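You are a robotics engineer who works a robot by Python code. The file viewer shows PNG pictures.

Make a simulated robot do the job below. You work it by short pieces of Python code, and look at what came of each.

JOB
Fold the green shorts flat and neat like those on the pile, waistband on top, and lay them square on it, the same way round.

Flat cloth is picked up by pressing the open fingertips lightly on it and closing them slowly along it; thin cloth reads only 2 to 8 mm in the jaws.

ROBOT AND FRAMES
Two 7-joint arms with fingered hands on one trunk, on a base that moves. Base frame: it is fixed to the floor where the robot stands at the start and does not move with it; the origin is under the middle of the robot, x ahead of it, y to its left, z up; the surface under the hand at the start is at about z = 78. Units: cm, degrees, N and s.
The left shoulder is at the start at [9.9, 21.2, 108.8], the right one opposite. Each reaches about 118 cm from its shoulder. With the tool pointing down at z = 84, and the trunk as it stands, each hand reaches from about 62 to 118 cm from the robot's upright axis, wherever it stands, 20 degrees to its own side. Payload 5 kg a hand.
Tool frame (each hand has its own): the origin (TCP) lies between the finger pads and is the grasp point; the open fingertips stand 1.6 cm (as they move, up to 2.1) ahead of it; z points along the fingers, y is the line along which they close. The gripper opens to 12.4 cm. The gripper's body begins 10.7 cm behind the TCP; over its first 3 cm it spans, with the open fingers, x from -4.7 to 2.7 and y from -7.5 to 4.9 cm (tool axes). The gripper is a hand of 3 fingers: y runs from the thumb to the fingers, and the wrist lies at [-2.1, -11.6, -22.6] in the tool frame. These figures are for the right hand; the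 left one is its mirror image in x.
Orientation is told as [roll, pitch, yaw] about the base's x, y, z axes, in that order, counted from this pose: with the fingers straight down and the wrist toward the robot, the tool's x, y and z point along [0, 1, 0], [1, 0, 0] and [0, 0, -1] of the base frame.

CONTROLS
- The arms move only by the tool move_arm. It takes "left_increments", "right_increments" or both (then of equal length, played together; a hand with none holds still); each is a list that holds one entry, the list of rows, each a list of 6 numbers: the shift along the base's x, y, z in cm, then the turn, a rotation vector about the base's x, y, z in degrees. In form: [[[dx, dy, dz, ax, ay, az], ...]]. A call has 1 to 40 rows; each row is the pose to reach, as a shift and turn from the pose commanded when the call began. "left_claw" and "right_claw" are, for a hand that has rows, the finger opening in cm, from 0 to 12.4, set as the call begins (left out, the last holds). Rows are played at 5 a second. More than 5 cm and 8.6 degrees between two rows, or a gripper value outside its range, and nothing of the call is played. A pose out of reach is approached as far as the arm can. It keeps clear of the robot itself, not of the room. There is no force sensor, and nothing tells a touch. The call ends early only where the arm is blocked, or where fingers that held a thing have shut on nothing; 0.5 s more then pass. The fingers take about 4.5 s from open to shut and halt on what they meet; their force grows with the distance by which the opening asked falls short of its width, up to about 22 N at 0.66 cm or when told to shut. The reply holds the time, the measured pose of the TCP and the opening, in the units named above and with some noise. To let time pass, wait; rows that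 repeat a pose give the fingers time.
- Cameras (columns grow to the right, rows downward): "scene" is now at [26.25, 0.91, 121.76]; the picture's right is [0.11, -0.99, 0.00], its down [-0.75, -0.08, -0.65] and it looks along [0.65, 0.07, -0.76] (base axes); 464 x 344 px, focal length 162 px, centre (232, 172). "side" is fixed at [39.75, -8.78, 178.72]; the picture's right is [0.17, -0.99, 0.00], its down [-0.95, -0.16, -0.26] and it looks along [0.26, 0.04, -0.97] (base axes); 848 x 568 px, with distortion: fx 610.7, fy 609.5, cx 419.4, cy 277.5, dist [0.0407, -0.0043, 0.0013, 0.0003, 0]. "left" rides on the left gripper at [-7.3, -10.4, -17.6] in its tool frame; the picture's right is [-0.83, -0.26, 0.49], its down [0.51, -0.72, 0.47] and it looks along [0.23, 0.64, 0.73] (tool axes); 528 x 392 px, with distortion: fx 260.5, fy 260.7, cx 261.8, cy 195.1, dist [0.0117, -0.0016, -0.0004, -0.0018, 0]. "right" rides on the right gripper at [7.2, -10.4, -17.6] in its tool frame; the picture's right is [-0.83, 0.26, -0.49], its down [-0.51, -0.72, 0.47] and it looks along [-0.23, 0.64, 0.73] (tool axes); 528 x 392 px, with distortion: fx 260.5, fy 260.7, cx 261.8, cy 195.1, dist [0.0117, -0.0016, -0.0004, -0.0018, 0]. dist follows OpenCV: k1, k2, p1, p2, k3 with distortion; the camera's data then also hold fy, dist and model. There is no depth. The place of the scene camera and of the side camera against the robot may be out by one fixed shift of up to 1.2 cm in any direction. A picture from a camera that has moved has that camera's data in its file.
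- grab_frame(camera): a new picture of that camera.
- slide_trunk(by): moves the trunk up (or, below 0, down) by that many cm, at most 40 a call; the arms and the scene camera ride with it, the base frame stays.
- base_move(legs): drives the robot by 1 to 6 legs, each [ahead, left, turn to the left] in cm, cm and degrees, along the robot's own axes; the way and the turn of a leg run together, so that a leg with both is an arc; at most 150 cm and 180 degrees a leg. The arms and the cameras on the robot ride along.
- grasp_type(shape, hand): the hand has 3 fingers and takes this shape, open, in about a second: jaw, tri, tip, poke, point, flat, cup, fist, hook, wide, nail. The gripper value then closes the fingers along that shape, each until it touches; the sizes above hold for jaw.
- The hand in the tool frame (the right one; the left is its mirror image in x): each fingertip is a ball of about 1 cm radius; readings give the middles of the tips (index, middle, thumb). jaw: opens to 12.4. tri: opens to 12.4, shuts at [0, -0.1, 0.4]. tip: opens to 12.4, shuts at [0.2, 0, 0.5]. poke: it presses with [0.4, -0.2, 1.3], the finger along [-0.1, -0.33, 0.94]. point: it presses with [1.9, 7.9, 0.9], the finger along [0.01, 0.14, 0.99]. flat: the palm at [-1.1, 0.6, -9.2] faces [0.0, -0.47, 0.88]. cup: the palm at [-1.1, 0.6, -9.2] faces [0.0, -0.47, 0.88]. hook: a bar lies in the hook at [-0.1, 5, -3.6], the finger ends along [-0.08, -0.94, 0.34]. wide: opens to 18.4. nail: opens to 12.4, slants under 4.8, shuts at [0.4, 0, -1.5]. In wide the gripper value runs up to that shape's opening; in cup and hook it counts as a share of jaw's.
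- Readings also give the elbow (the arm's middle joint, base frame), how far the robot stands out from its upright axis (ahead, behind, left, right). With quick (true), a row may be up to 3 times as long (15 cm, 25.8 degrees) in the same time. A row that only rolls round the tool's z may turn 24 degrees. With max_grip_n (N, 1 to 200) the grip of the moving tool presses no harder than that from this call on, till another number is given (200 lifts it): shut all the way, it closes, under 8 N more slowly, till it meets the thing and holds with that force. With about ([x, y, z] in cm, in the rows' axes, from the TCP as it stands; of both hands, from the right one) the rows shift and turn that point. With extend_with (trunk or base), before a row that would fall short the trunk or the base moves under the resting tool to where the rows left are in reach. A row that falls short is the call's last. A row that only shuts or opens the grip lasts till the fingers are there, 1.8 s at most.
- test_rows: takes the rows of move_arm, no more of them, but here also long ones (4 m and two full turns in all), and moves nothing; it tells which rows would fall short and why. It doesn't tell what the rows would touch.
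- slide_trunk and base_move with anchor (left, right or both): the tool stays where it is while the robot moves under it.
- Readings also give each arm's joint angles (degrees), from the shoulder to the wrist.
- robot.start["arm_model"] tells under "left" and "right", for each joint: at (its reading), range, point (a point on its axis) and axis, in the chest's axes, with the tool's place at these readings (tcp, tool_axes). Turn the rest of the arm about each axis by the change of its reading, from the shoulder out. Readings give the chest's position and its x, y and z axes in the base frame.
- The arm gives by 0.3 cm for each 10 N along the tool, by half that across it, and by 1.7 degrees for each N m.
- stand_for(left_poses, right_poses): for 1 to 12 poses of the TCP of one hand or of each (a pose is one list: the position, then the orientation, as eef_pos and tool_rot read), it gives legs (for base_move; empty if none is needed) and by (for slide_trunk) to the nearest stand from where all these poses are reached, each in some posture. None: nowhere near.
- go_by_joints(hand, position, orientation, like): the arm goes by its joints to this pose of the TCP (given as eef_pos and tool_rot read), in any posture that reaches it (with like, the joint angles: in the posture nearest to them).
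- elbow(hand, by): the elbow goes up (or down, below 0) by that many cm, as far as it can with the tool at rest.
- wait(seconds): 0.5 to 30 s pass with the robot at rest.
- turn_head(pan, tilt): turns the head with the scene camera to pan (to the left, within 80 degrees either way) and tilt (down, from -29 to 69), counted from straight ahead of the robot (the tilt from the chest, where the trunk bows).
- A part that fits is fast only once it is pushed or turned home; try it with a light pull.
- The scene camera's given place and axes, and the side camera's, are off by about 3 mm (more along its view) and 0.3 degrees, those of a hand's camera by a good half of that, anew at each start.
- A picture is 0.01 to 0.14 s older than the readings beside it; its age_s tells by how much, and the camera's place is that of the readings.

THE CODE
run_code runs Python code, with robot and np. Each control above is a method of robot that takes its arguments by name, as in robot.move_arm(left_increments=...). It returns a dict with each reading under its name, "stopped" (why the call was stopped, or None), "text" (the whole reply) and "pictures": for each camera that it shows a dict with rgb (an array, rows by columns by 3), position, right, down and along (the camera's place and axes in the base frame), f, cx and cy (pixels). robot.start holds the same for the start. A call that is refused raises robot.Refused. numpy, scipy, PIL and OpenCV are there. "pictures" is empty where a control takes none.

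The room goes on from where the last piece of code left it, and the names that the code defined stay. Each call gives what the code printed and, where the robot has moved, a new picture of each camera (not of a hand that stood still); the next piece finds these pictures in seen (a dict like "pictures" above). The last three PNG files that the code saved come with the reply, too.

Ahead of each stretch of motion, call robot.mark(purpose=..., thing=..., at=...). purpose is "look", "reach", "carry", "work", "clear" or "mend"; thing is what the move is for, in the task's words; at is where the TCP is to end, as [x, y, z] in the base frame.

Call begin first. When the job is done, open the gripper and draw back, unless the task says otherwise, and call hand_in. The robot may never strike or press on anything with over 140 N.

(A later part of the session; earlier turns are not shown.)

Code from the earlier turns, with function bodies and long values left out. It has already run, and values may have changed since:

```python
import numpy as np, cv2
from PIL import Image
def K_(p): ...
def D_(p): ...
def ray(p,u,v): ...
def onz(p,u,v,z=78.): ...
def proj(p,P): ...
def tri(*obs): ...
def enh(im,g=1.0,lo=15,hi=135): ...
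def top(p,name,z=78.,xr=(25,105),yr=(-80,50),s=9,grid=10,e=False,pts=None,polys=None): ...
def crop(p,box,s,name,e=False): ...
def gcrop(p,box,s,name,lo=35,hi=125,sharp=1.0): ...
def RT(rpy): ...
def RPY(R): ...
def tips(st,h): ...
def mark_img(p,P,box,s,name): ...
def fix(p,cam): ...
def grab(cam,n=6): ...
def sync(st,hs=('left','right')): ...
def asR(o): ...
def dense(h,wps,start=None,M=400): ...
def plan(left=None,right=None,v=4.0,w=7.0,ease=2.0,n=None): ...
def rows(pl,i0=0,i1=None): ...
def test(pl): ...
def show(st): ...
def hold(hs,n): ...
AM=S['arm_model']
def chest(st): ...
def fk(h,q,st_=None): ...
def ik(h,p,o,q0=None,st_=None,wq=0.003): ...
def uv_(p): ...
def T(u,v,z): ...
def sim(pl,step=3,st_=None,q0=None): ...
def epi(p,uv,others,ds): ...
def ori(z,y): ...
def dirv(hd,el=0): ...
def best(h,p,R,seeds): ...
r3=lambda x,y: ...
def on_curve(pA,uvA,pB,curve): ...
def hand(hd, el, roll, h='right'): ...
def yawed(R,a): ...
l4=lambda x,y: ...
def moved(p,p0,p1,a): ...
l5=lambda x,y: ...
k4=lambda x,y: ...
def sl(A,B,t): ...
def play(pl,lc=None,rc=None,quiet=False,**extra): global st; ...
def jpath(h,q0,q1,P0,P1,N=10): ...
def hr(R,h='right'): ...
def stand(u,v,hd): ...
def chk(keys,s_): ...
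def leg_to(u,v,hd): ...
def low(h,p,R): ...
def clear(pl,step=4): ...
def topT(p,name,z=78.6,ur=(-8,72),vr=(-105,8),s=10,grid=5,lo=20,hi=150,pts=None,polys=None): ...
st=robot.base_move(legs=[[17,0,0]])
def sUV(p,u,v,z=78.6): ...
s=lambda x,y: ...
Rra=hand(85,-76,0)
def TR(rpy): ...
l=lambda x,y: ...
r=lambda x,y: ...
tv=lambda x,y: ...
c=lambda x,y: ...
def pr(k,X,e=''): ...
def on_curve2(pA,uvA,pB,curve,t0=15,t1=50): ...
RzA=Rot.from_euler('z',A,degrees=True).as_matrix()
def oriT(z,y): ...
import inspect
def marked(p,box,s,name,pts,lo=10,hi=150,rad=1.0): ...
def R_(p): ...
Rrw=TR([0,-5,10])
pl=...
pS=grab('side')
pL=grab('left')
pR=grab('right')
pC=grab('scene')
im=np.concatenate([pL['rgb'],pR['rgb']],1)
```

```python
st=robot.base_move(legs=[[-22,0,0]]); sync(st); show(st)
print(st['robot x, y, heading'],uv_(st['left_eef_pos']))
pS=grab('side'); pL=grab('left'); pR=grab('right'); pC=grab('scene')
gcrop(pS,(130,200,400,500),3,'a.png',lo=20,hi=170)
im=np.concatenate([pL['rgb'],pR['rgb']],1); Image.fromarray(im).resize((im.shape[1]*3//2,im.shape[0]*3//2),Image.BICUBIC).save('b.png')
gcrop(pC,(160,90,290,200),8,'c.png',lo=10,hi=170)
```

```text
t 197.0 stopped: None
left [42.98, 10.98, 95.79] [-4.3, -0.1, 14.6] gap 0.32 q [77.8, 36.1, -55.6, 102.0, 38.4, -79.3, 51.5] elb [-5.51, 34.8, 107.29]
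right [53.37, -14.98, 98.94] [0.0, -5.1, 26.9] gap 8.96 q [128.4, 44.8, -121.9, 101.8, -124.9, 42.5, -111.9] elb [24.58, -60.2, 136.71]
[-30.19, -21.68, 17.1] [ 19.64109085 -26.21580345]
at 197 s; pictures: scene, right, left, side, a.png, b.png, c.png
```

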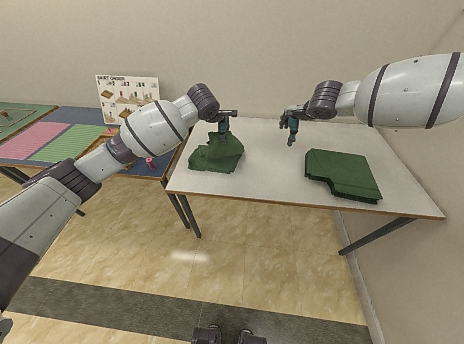

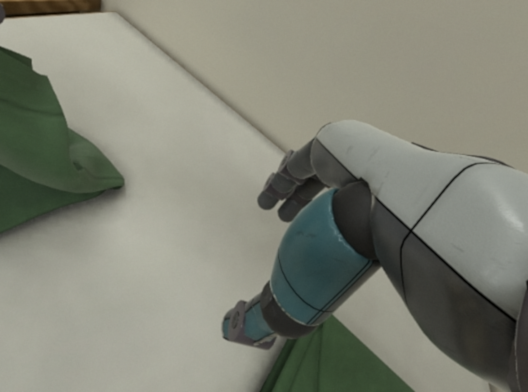

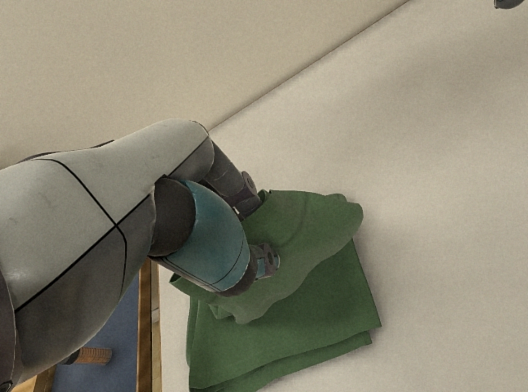

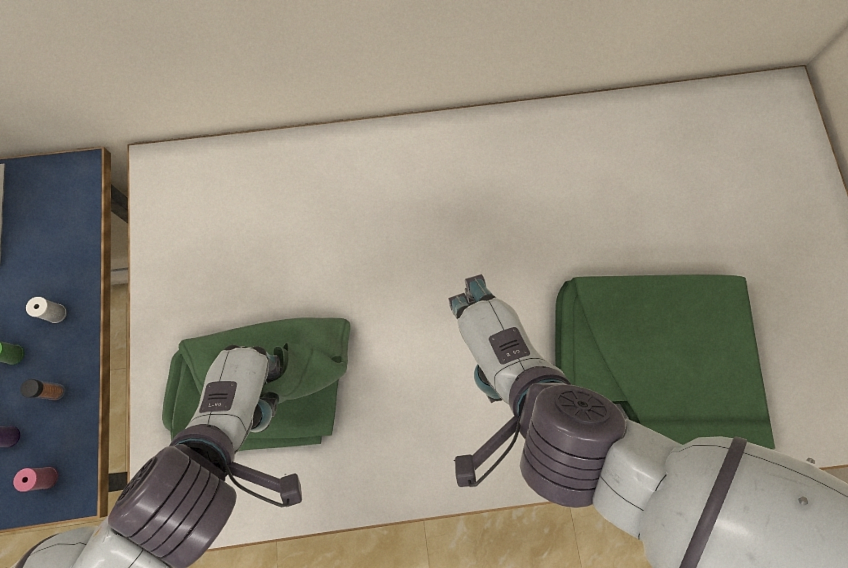

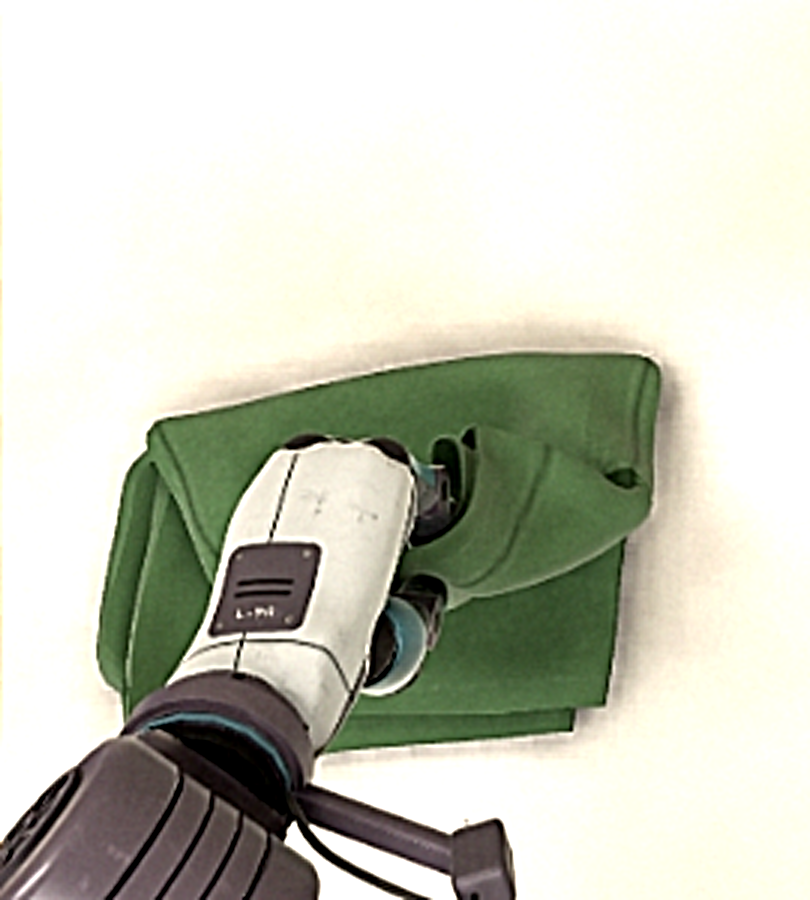

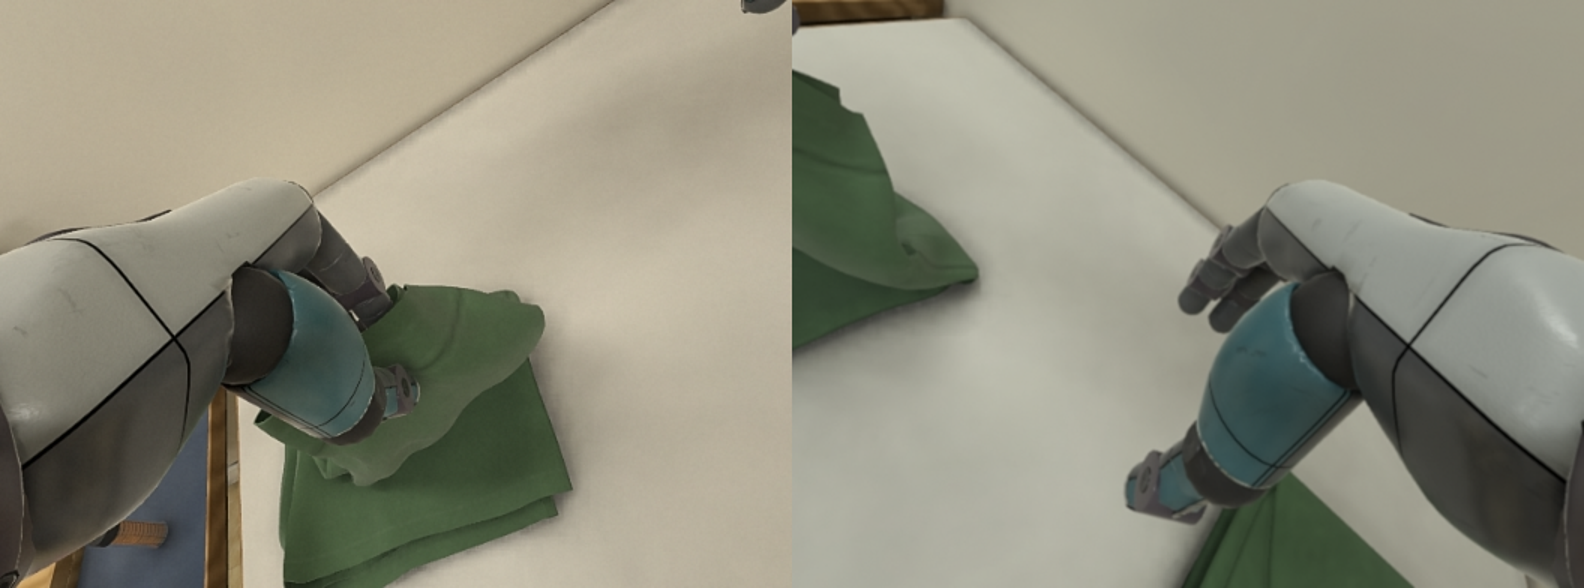

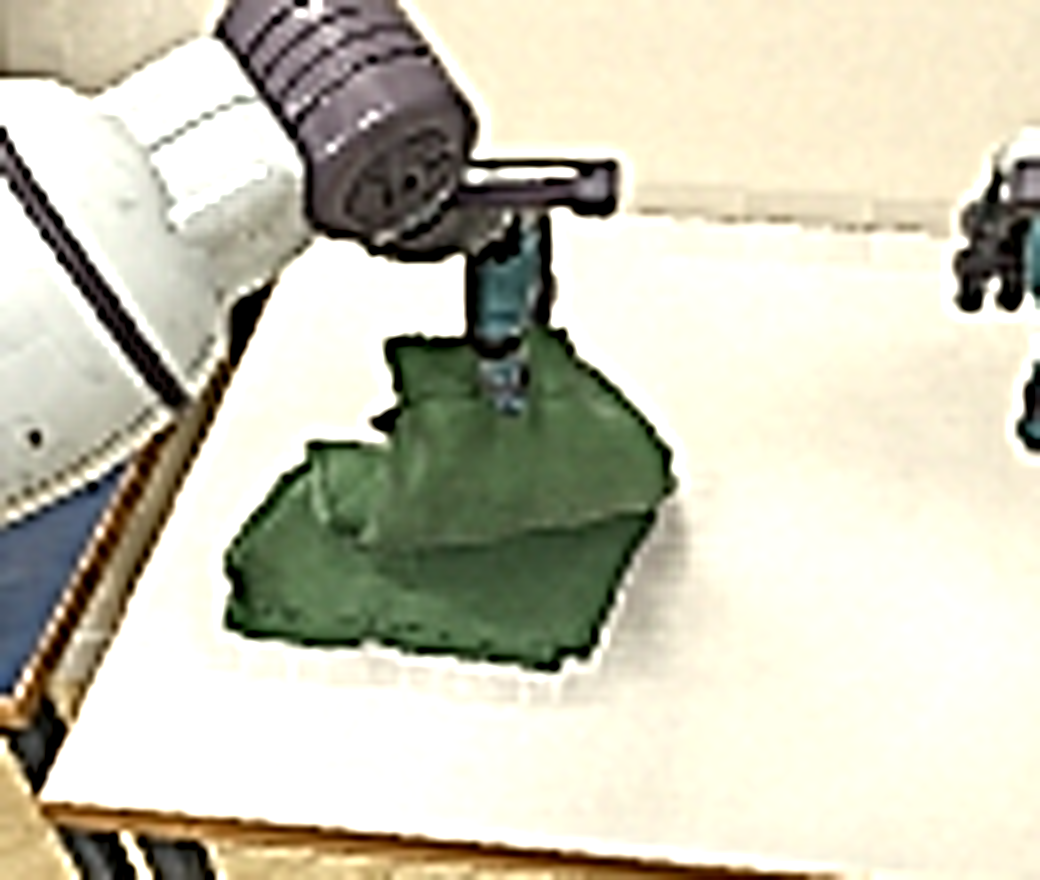

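```python
topT(pS,'a.png',z=80,ur=(-5,45),vr=(-45,2),s=20)
topT(pS,'b.png',z=82.3,ur=(-5,45),vr=(-110,-63),s=20)
gcrop(pR,(0,30,180,250),5,'c.png',lo=10,hi=130)
pS_flip=pS
```

```text
at 197 s; pictures: a.png, b.png, c.png
```

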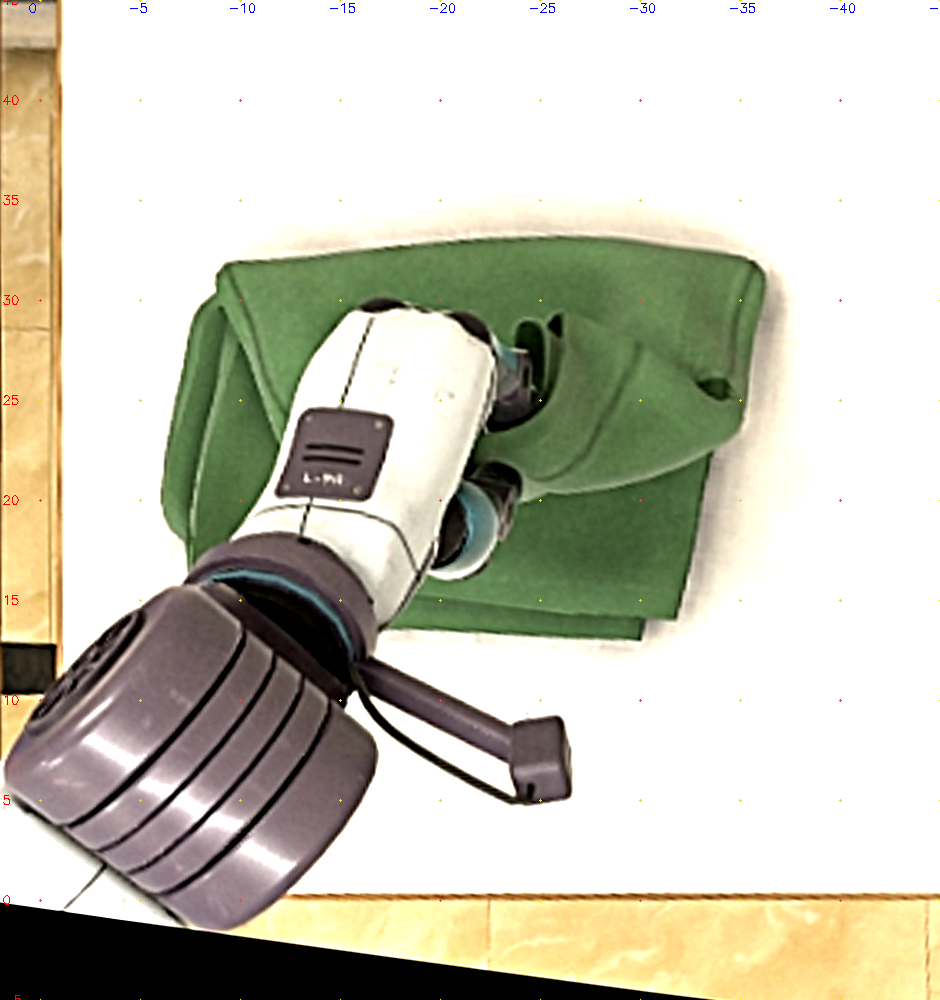

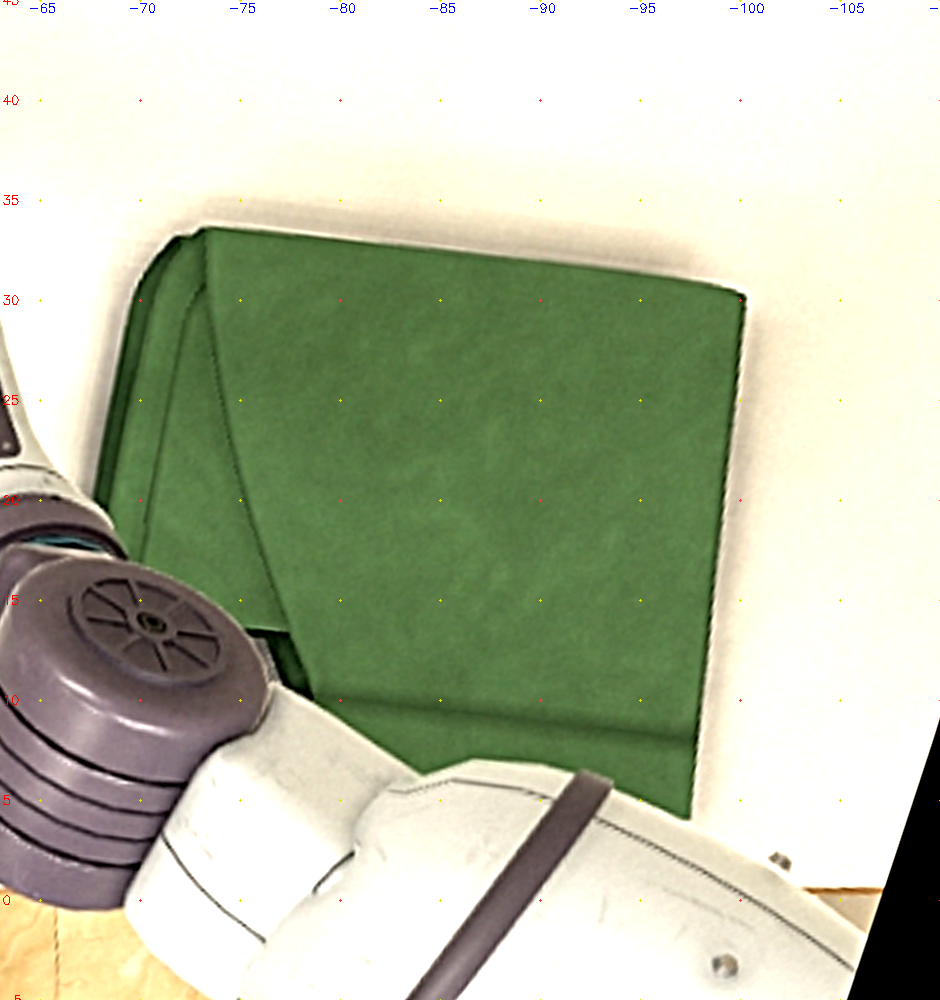

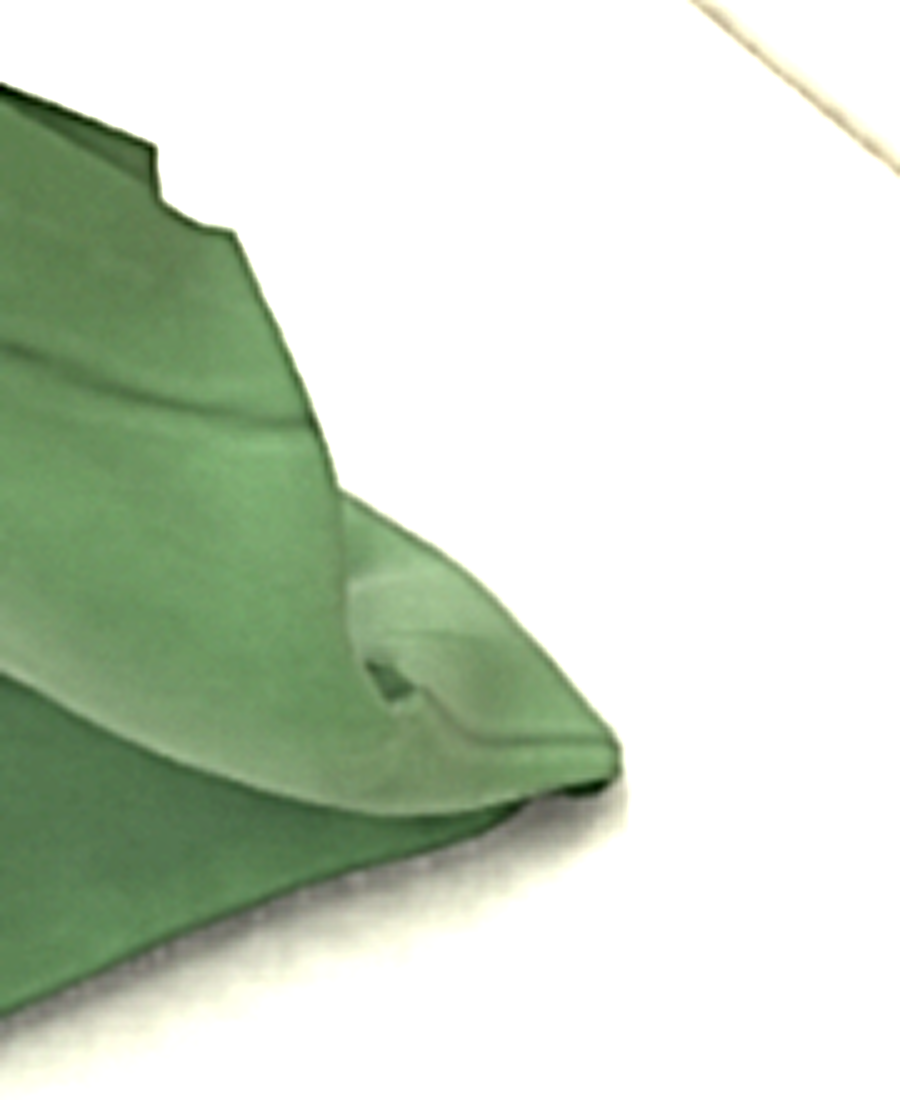

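```python
pl=plan(left=[(T(16.2,-26.1,91.8),TR([-2,-18,0])),(T(13.4,-26,87.5),TR([0,-36,0])),(T(11.9,-26,84.0),TR([0,-50,0]))],v=2.0,w=6)
test(pl); sim(pl,3); clear(pl)
play(pl)
pS=grab('side'); pL=grab('left'); pR=grab('right'); pC=grab('scene')
topT(pS,'a.png',z=80,ur=(-5,45),vr=(-45,2),s=20)
im=np.concatenate([pL['rgb'],pR['rgb']],1); Image.fromarray(im).resize((im.shape[1]*3//2,im.shape[0]*3//2),Image.BICUBIC).save('b.png')
gcrop(pC,(160,110,290,220),8,'c.png',lo=10,hi=170)
```

```text
11 rows: every row is in reach
left fingertips at the last pose, as now bent (base frame): [[36.8, 8.4, 84.5], [36.0, 10.6, 84.5], [35.1, 8.8, 83.3]]
left 0 [43. 11. 95.] [-4. -1. 15.] q [ 80.  38. -60. 103.  38. -77.  55.] err 0.0 0.0 elb [ -6.  36. 109.] wr [ 30.  11. 118.]
left 3 [40. 10. 92.] [ -2. -17.  17.] q [ 71.  41. -62. 113.  15. -72.  66.] err 0.0 0.0 elb [-11.  37. 105.] wr [ 22.   8. 110.]
left 6 [37.  9. 88.] [ -0. -33.  17.] q [ 60.  42. -64. 117. -15. -67.  77.] err 0.0 0.0 elb [-17.  36. 100.] wr [ 16.   5. 101.]
left 9 [36.  9. 84.] [ -0. -49.  17.] q [ 50.  41. -65. 113. -45. -62.  91.] err 0.0 0.0 elb [-21.  34.  96.] wr [11.  4. 91.]
left 10 [36.  9. 84.] [ -0. -50.  17.] q [ 48.  41. -64. 112. -48. -61.  92.] err 0.0 0.0 elb [-22.  33.  95.] wr [11.  4. 90.]
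left [0 cam v-32 z113 wr v-22 u7 z118] [4 cam v-33 z103 wr v-23 u-4 z107] [8 cam v-33 z91 wr v-24 u-12 z93] [10 cam v-33 z87 wr v-24 u-13 z90]
["left joints allow a turn about the tool's z of: [120.0, -180.0]"]
t 200.1 stopped: None
left [35.49, 8.88, 84.05] [0.2, -49.9, 16.5] gap 0.2 q [47.7, 40.4, -63.1, 112.0, -47.9, -60.3, 91.3] elb [-22.1, 32.61, 94.6]
right [53.35, -14.98, 98.99] [0.1, -5.1, 26.9] gap 8.96 q [128.3, 44.8, -121.9, 101.8, -124.9, 42.5, -111.9] elb [24.58, -60.2, 136.71]
at 200 s; pictures: scene, left, side, a.png, b.png, c.png
```

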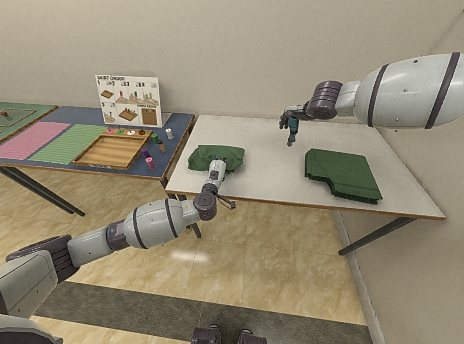

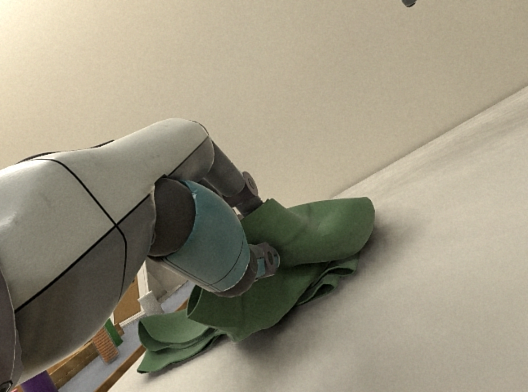

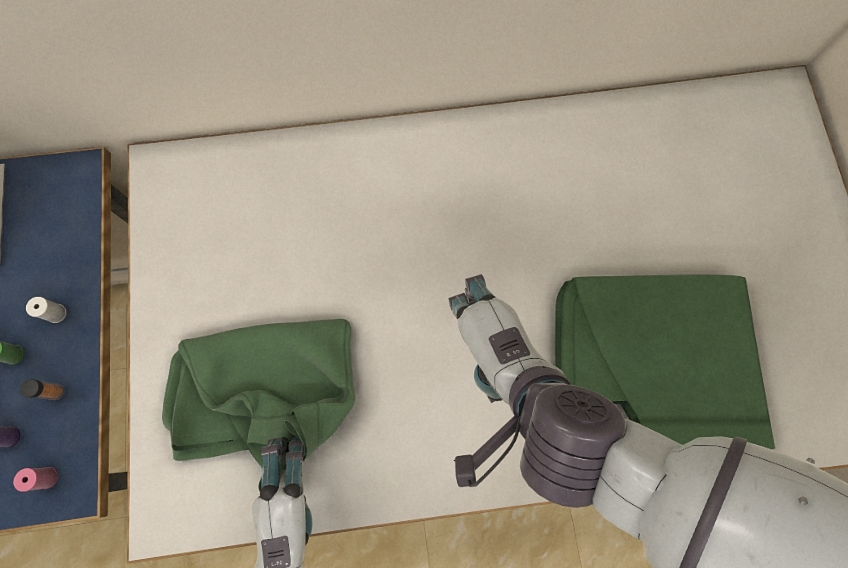

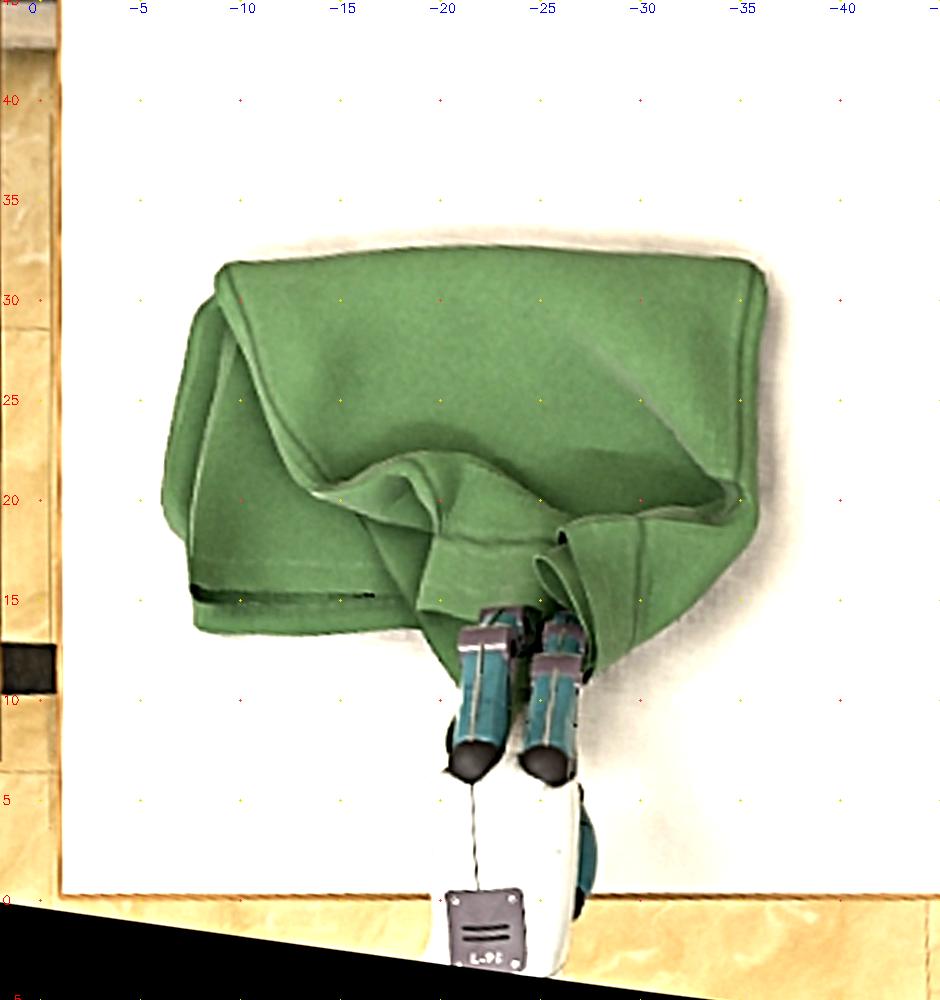

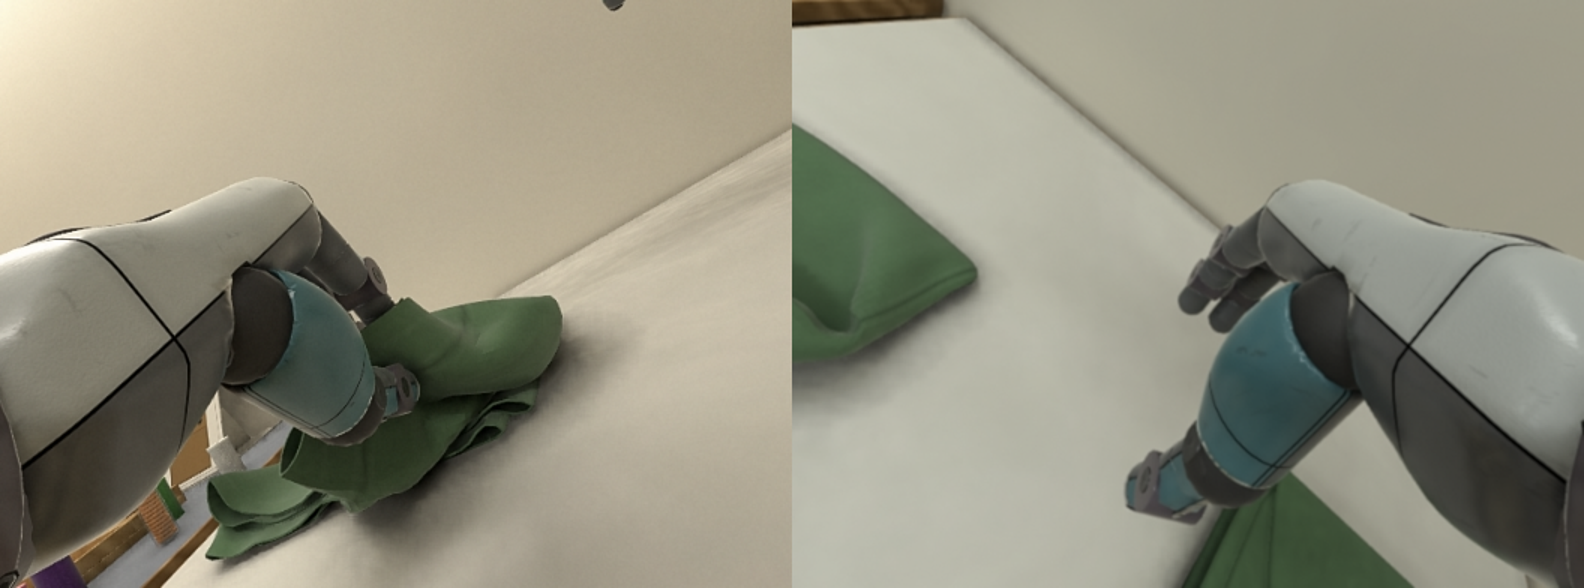

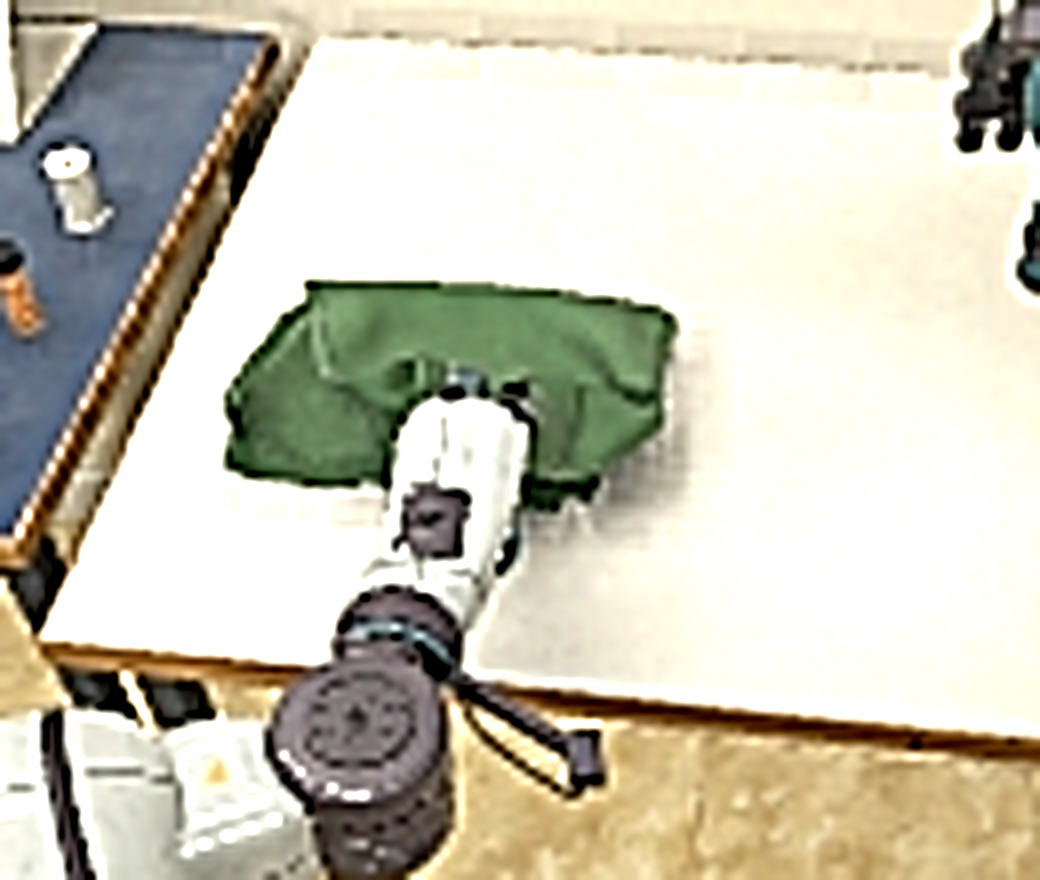

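```python
pS=grab('side',12); pL=grab('left',12)
marked(pS,(190,370,370,490),6,'a.png',tips(st,'left'),lo=20,hi=130)
marked(pL,(120,170,400,392),4,'b.png',tips(st,'left'),lo=5,hi=120)
gcrop(pR,(0,60,150,260),5,'c.png',lo=10,hi=130)
print(st['left_fingertips'])
```

```text
[[-0.95, 1.11, 0.52], [1.57, 0.91, 0.55], [0.03, -0.81, 0.17]]
at 200 s; pictures: a.png, b.png, c.png
```

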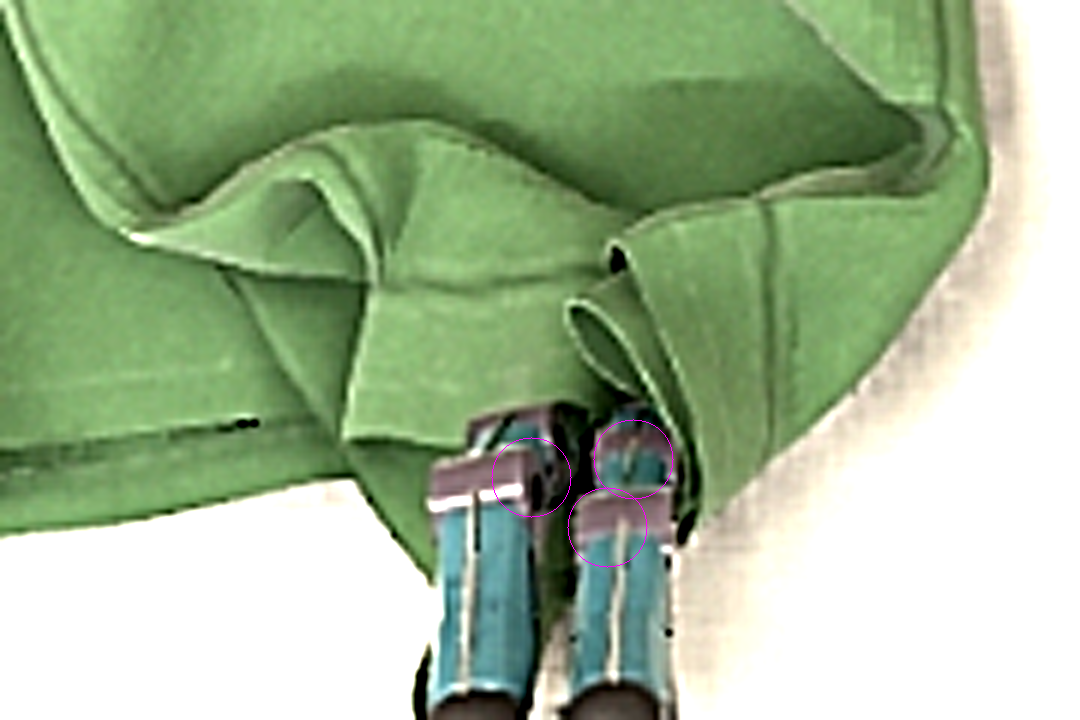

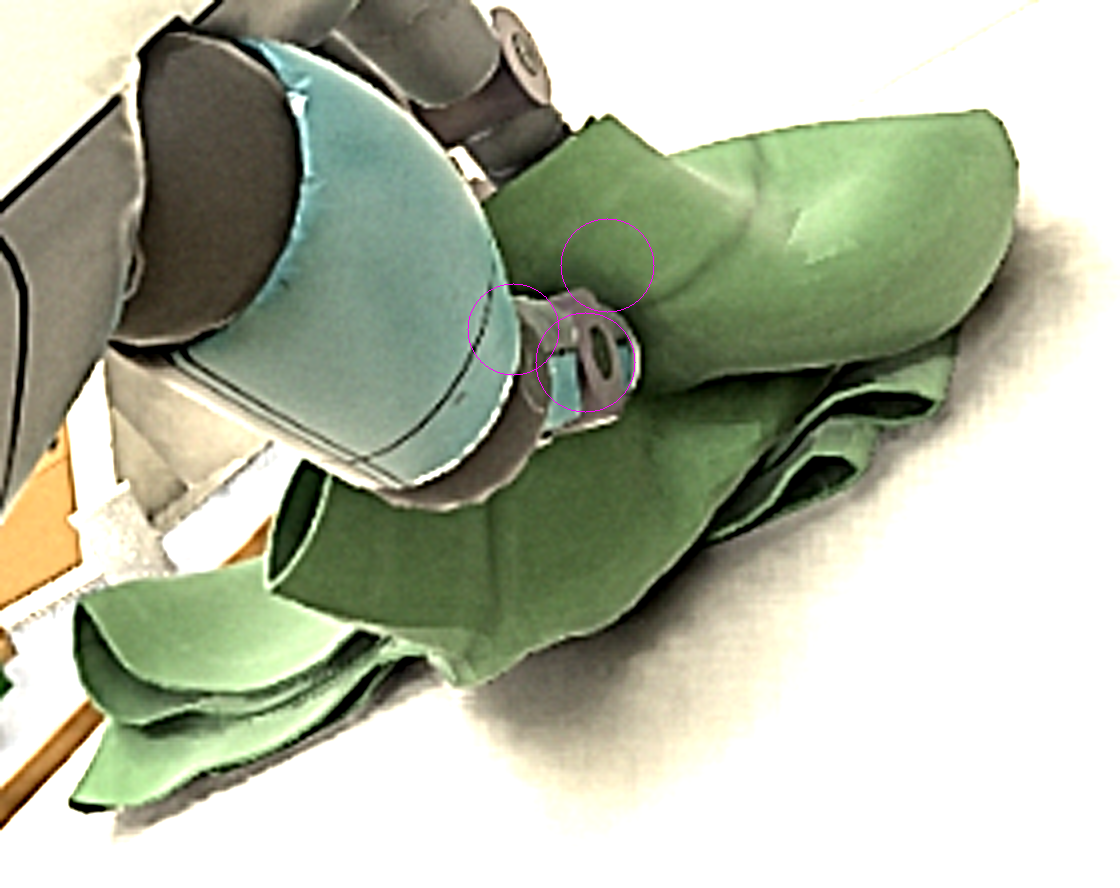

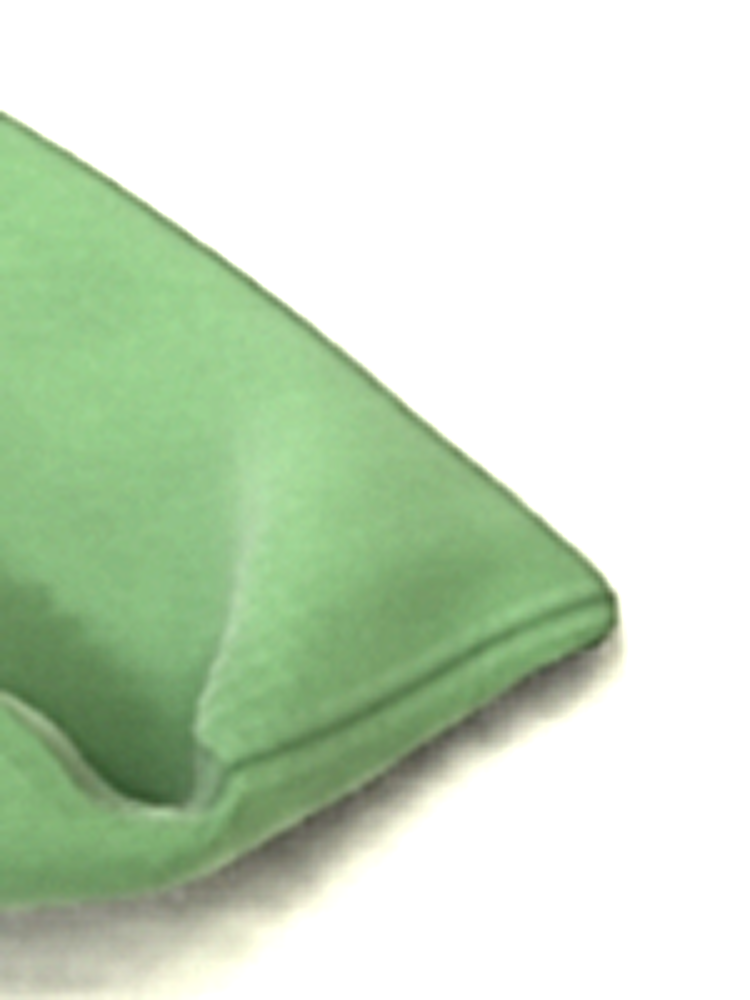

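```python
def uvz(X): return np.r_[uv_(X),X[2]].round(1).tolist()
def cS(x,y): return (pS,190+x/6-.5,370+y/6-.5)
def cL(x,y): return (pL,120+x/4-.5,170+y/4-.5)
def cR(x,y): return (pR,0+x/5-.5,60+y/5-.5)
for nm,ob in [('seam/centre',[cS(765,200),cL(755,138)]),('edge near',[cS(690,540),cL(605,118)]),('edge near2',[cS(690,470),cL(605,118)]),('kink',[cS(945,105),cR(232,765)]),('kink top',[cS(985,185),cL(1015,170)]),('fold R',[(pS,346,321),cR(610,600)])]:
    X,e=tri(*ob); print(nm,uvz(X),e)
for nm,o in [('outer tip',cS(615,250)),('inner tip',cS(570,305)),('upper corner',cS(345,437)),('upper seam L',cS(380,285)),('ridge',cS(400,120)),('kinkL',cS(130,237))]:
    print(nm,[uvz(onz(*o,z=z)) for z in (81,83,85,87,89)])
print(uvz(np.array(pL['position'])),uvz(np.array(pR['position'])),uvz(np.array(pC['position'])),uvz(np.array(pS['position'])))
pC=grab('scene',16); gcrop(pC,(180,135,255,180),14,'c.png',lo=10,hi=130)
```

```text
seam/centre [18.7, -30.6, 84.7] [0.12, 0.12]
edge near [11.0, -28.9, 87.3] [0.14, 0.14]
edge near2 [12.5, -28.8, 87.3] [0.07, 0.07]
kink [20.5, -35.2, 84.0] [0.13, 0.13]
kink top [18.7, -35.7, 80.9] [0.15, 0.15]
fold R [31.4, -35.6, 80.3] [0.15, 0.15]
outer tip [[18.3, -26.2, 81.0], [18.1, -26.6, 83.0], [18.0, -27.0, 85.0], [17.8, -27.4, 87.0], [17.7, -27.8, 89.0]]
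inner tip [[17.1, -25.0, 81.0], [16.9, -25.4, 83.0], [16.8, -25.8, 85.0], [16.7, -26.2, 87.0], [16.6, -26.6, 89.0]]
upper corner [[14.6, -19.1, 81.0], [14.5, -19.7, 83.0], [14.4, -20.2, 85.0], [14.3, -20.7, 87.0], [14.3, -21.3, 89.0]]
upper seam L [[18.2, -20.2, 81.0], [18.1, -20.7, 83.0], [17.9, -21.2, 85.0], [17.8, -21.7, 87.0], [17.6, -22.3, 89.0]]
ridge [[22.3, -20.9, 81.0], [22.1, -21.4, 83.0], [21.9, -21.9, 85.0], [21.6, -22.4, 87.0], [21.4, -22.9, 89.0]]
kinkL [[20.3, -13.9, 81.0], [20.1, -14.6, 83.0], [19.9, -15.2, 85.0], [19.7, -15.8, 87.0], [19.5, -16.5, 89.0]]
[-8.3, -33.1, 87.5] [9.1, -49.0, 115.7] [-39.9, -36.5, 142.6] [11.0, -45.2, 178.0]
at 200 s; pictures: c.png
```

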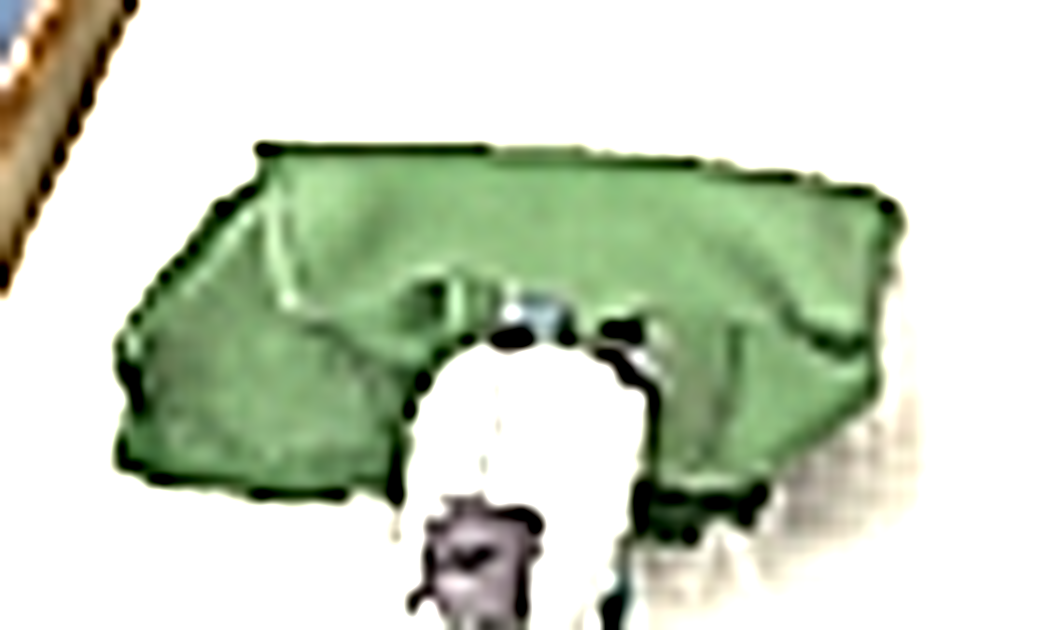

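```python
ft=np.array(st['right_fingertips']); fm=ft[:2].mean(0); print(ft)
Rk=TR([0,10,25])
def at(P,R,o): return np.array(P)-R@o
w1=[(at(T(26,-36,91),Rk,fm),Rk),(at(T(24.3,-30.3,86),Rk,fm),Rk),(at(T(23.2,-29.7,83.2),Rk,fm),Rk)]
pl=plan(right=w1,v=3.5,w=7); test(pl); sim(pl,3); clear(pl)
for P in [T(19,-31,82.4),T(15,-33,82),T(11,-34.5,81),T(7,-35.5,80.6)]:
    p=at(P,Rk,fm); print(uvz(p),[uvz(p+Rk@x) for x in ft],'cam',uvz(low('right',p,Rk)[0]),best('right',p,Rk,[st['right_joint angles']]))
print([uvz(x) for x in tips(st,'left')])
```

```text
[[ 0.8   5.37  0.53]
 [-1.47  5.49  0.53]
 [ 0.01 -5.57  0.34]]
11 rows: every row is in reach
right fingertips at the last pose, as now bent (base frame): [[46.6, 9.5, 83.3], [48.3, 7.8, 83.2], [39.1, 1.7, 85.3]]
right 0 [ 53. -14.  99.] [-0. -4. 28.] q [ 119.   47. -109.  101. -125.   49. -119.] err 0.0 0.0 elb [ 25. -61. 132.] wr [ 42. -22. 120.]
right 3 [51. -6. 96.] [-0.  3. 35.] q [ 115.   38. -104.   95. -116.   52. -129.] err 0.0 0.0 elb [ 28. -54. 129.] wr [ 43. -14. 119.]
right 6 [47.  1. 92.] [-0. 10. 42.] q [ 111.   28. -103.   87. -109.   55. -138.] err 0.0 0.0 elb [ 29. -46. 127.] wr [ 43.  -5. 116.]
right 9 [44.  5. 85.] [-0. 10. 42.] q [ 106.   23. -104.   86. -116.   53. -131.] err 0.0 0.0 elb [ 29. -42. 123.] wr [ 39.  -1. 110.]
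right 10 [43.  5. 85.] [-0. 10. 42.] q [ 105.   23. -104.   86. -117.   53. -131.] err 0.0 0.0 elb [ 29. -42. 122.] wr [ 39.  -1. 109.]
right [0 cam v-48 z116 wr v-58 u9 z120] [4 cam v-38 z113 wr v-47 u14 z118] [8 cam v-29 z107 wr v-37 u14 z112] [10 cam v-28 z104 wr v-37 u12 z109]
[14.1, -32.9, 83.9] [[18.5, -30.0, 82.4], [19.5, -32.0, 82.4], [9.1, -35.3, 84.5]] cam [4.5, -29.4, 103.0] q[110, 25, -112, 93, -118, 50, -122] elb[29, -44, 126] wr[35, -4, 108]
[10.1, -34.9, 83.5] [[14.5, -32.0, 82.0], [15.5, -34.0, 82.0], [5.1, -37.3, 84.1]] cam [0.5, -31.4, 102.6] q[110, 29, -113, 101, -123, 51, -118] elb[29, -47, 125] wr[32, -7, 108]
[6.1, -36.4, 82.5] [[10.5, -33.5, 81.0], [11.5, -35.5, 81.0], [1.1, -38.8, 83.1]] cam [-3.5, -32.9, 101.6] q[109, 32, -113, 107, -128, 53, -114] elb[28, -50, 124] wr[29, -9, 107]
[2.1, -37.4, 82.1] [[6.5, -34.5, 80.6], [7.5, -36.5, 80.6], [-2.9, -39.8, 82.7]] cam [-7.5, -33.9, 101.2] q[107, 35, -113, 113, -132, 56, -110] elb[28, -52, 124] wr[25, -11, 106]
[[13.0, -27.0, 84.6], [12.9, -24.5, 84.4], [11.5, -26.0, 83.3]]
at 200 s; pictures: scene, side
```

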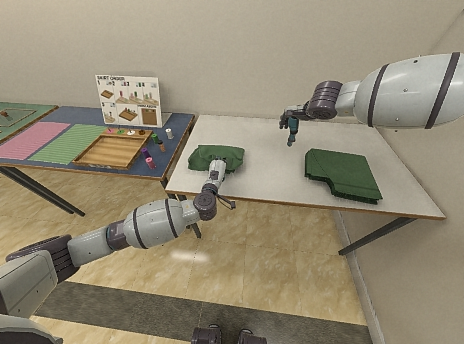

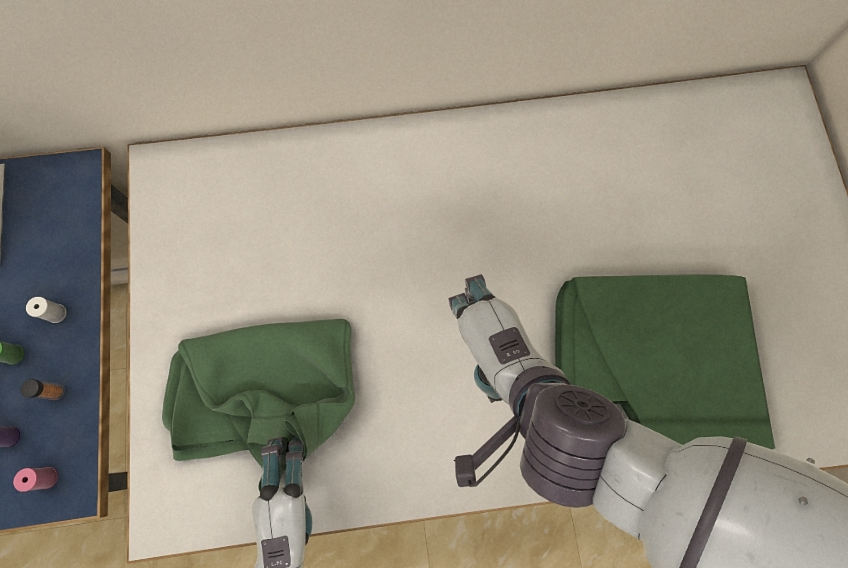

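```python
robot.mark(purpose='work',thing='green shorts: turn out the waistband corner',at=at(T(7,-35.5,80.6),Rk,fm).tolist())
play(pl,rc=9.0)
pS=grab('side'); pL=grab('left'); pR=grab('right')
marked(pR,(120,130,400,392),4,'a.png',tips(st,'right'),lo=5,hi=130)
marked(pL,(120,110,440,392),3,'b.png',tips(st,'right'),lo=5,hi=130)
```

```text
["right joints allow a turn about the tool's z of: [150.0, -20.0]"]
t 202.9 stopped: None
left [35.5, 8.88, 84.07] [0.2, -49.9, 16.5] gap 0.2 q [47.8, 40.4, -63.0, 112.0, -47.7, -60.4, 91.3] elb [-22.1, 32.61, 94.6]
right [43.22, 5.42, 84.76] [0.0, 10.0, 41.7] gap 8.96 q [117.2, 18.5, -121.9, 85.7, -108.1, 41.5, -124.1] elb [29.5, -38.6, 130.61]
at 203 s; pictures: scene, right, side, a.png, b.png
```

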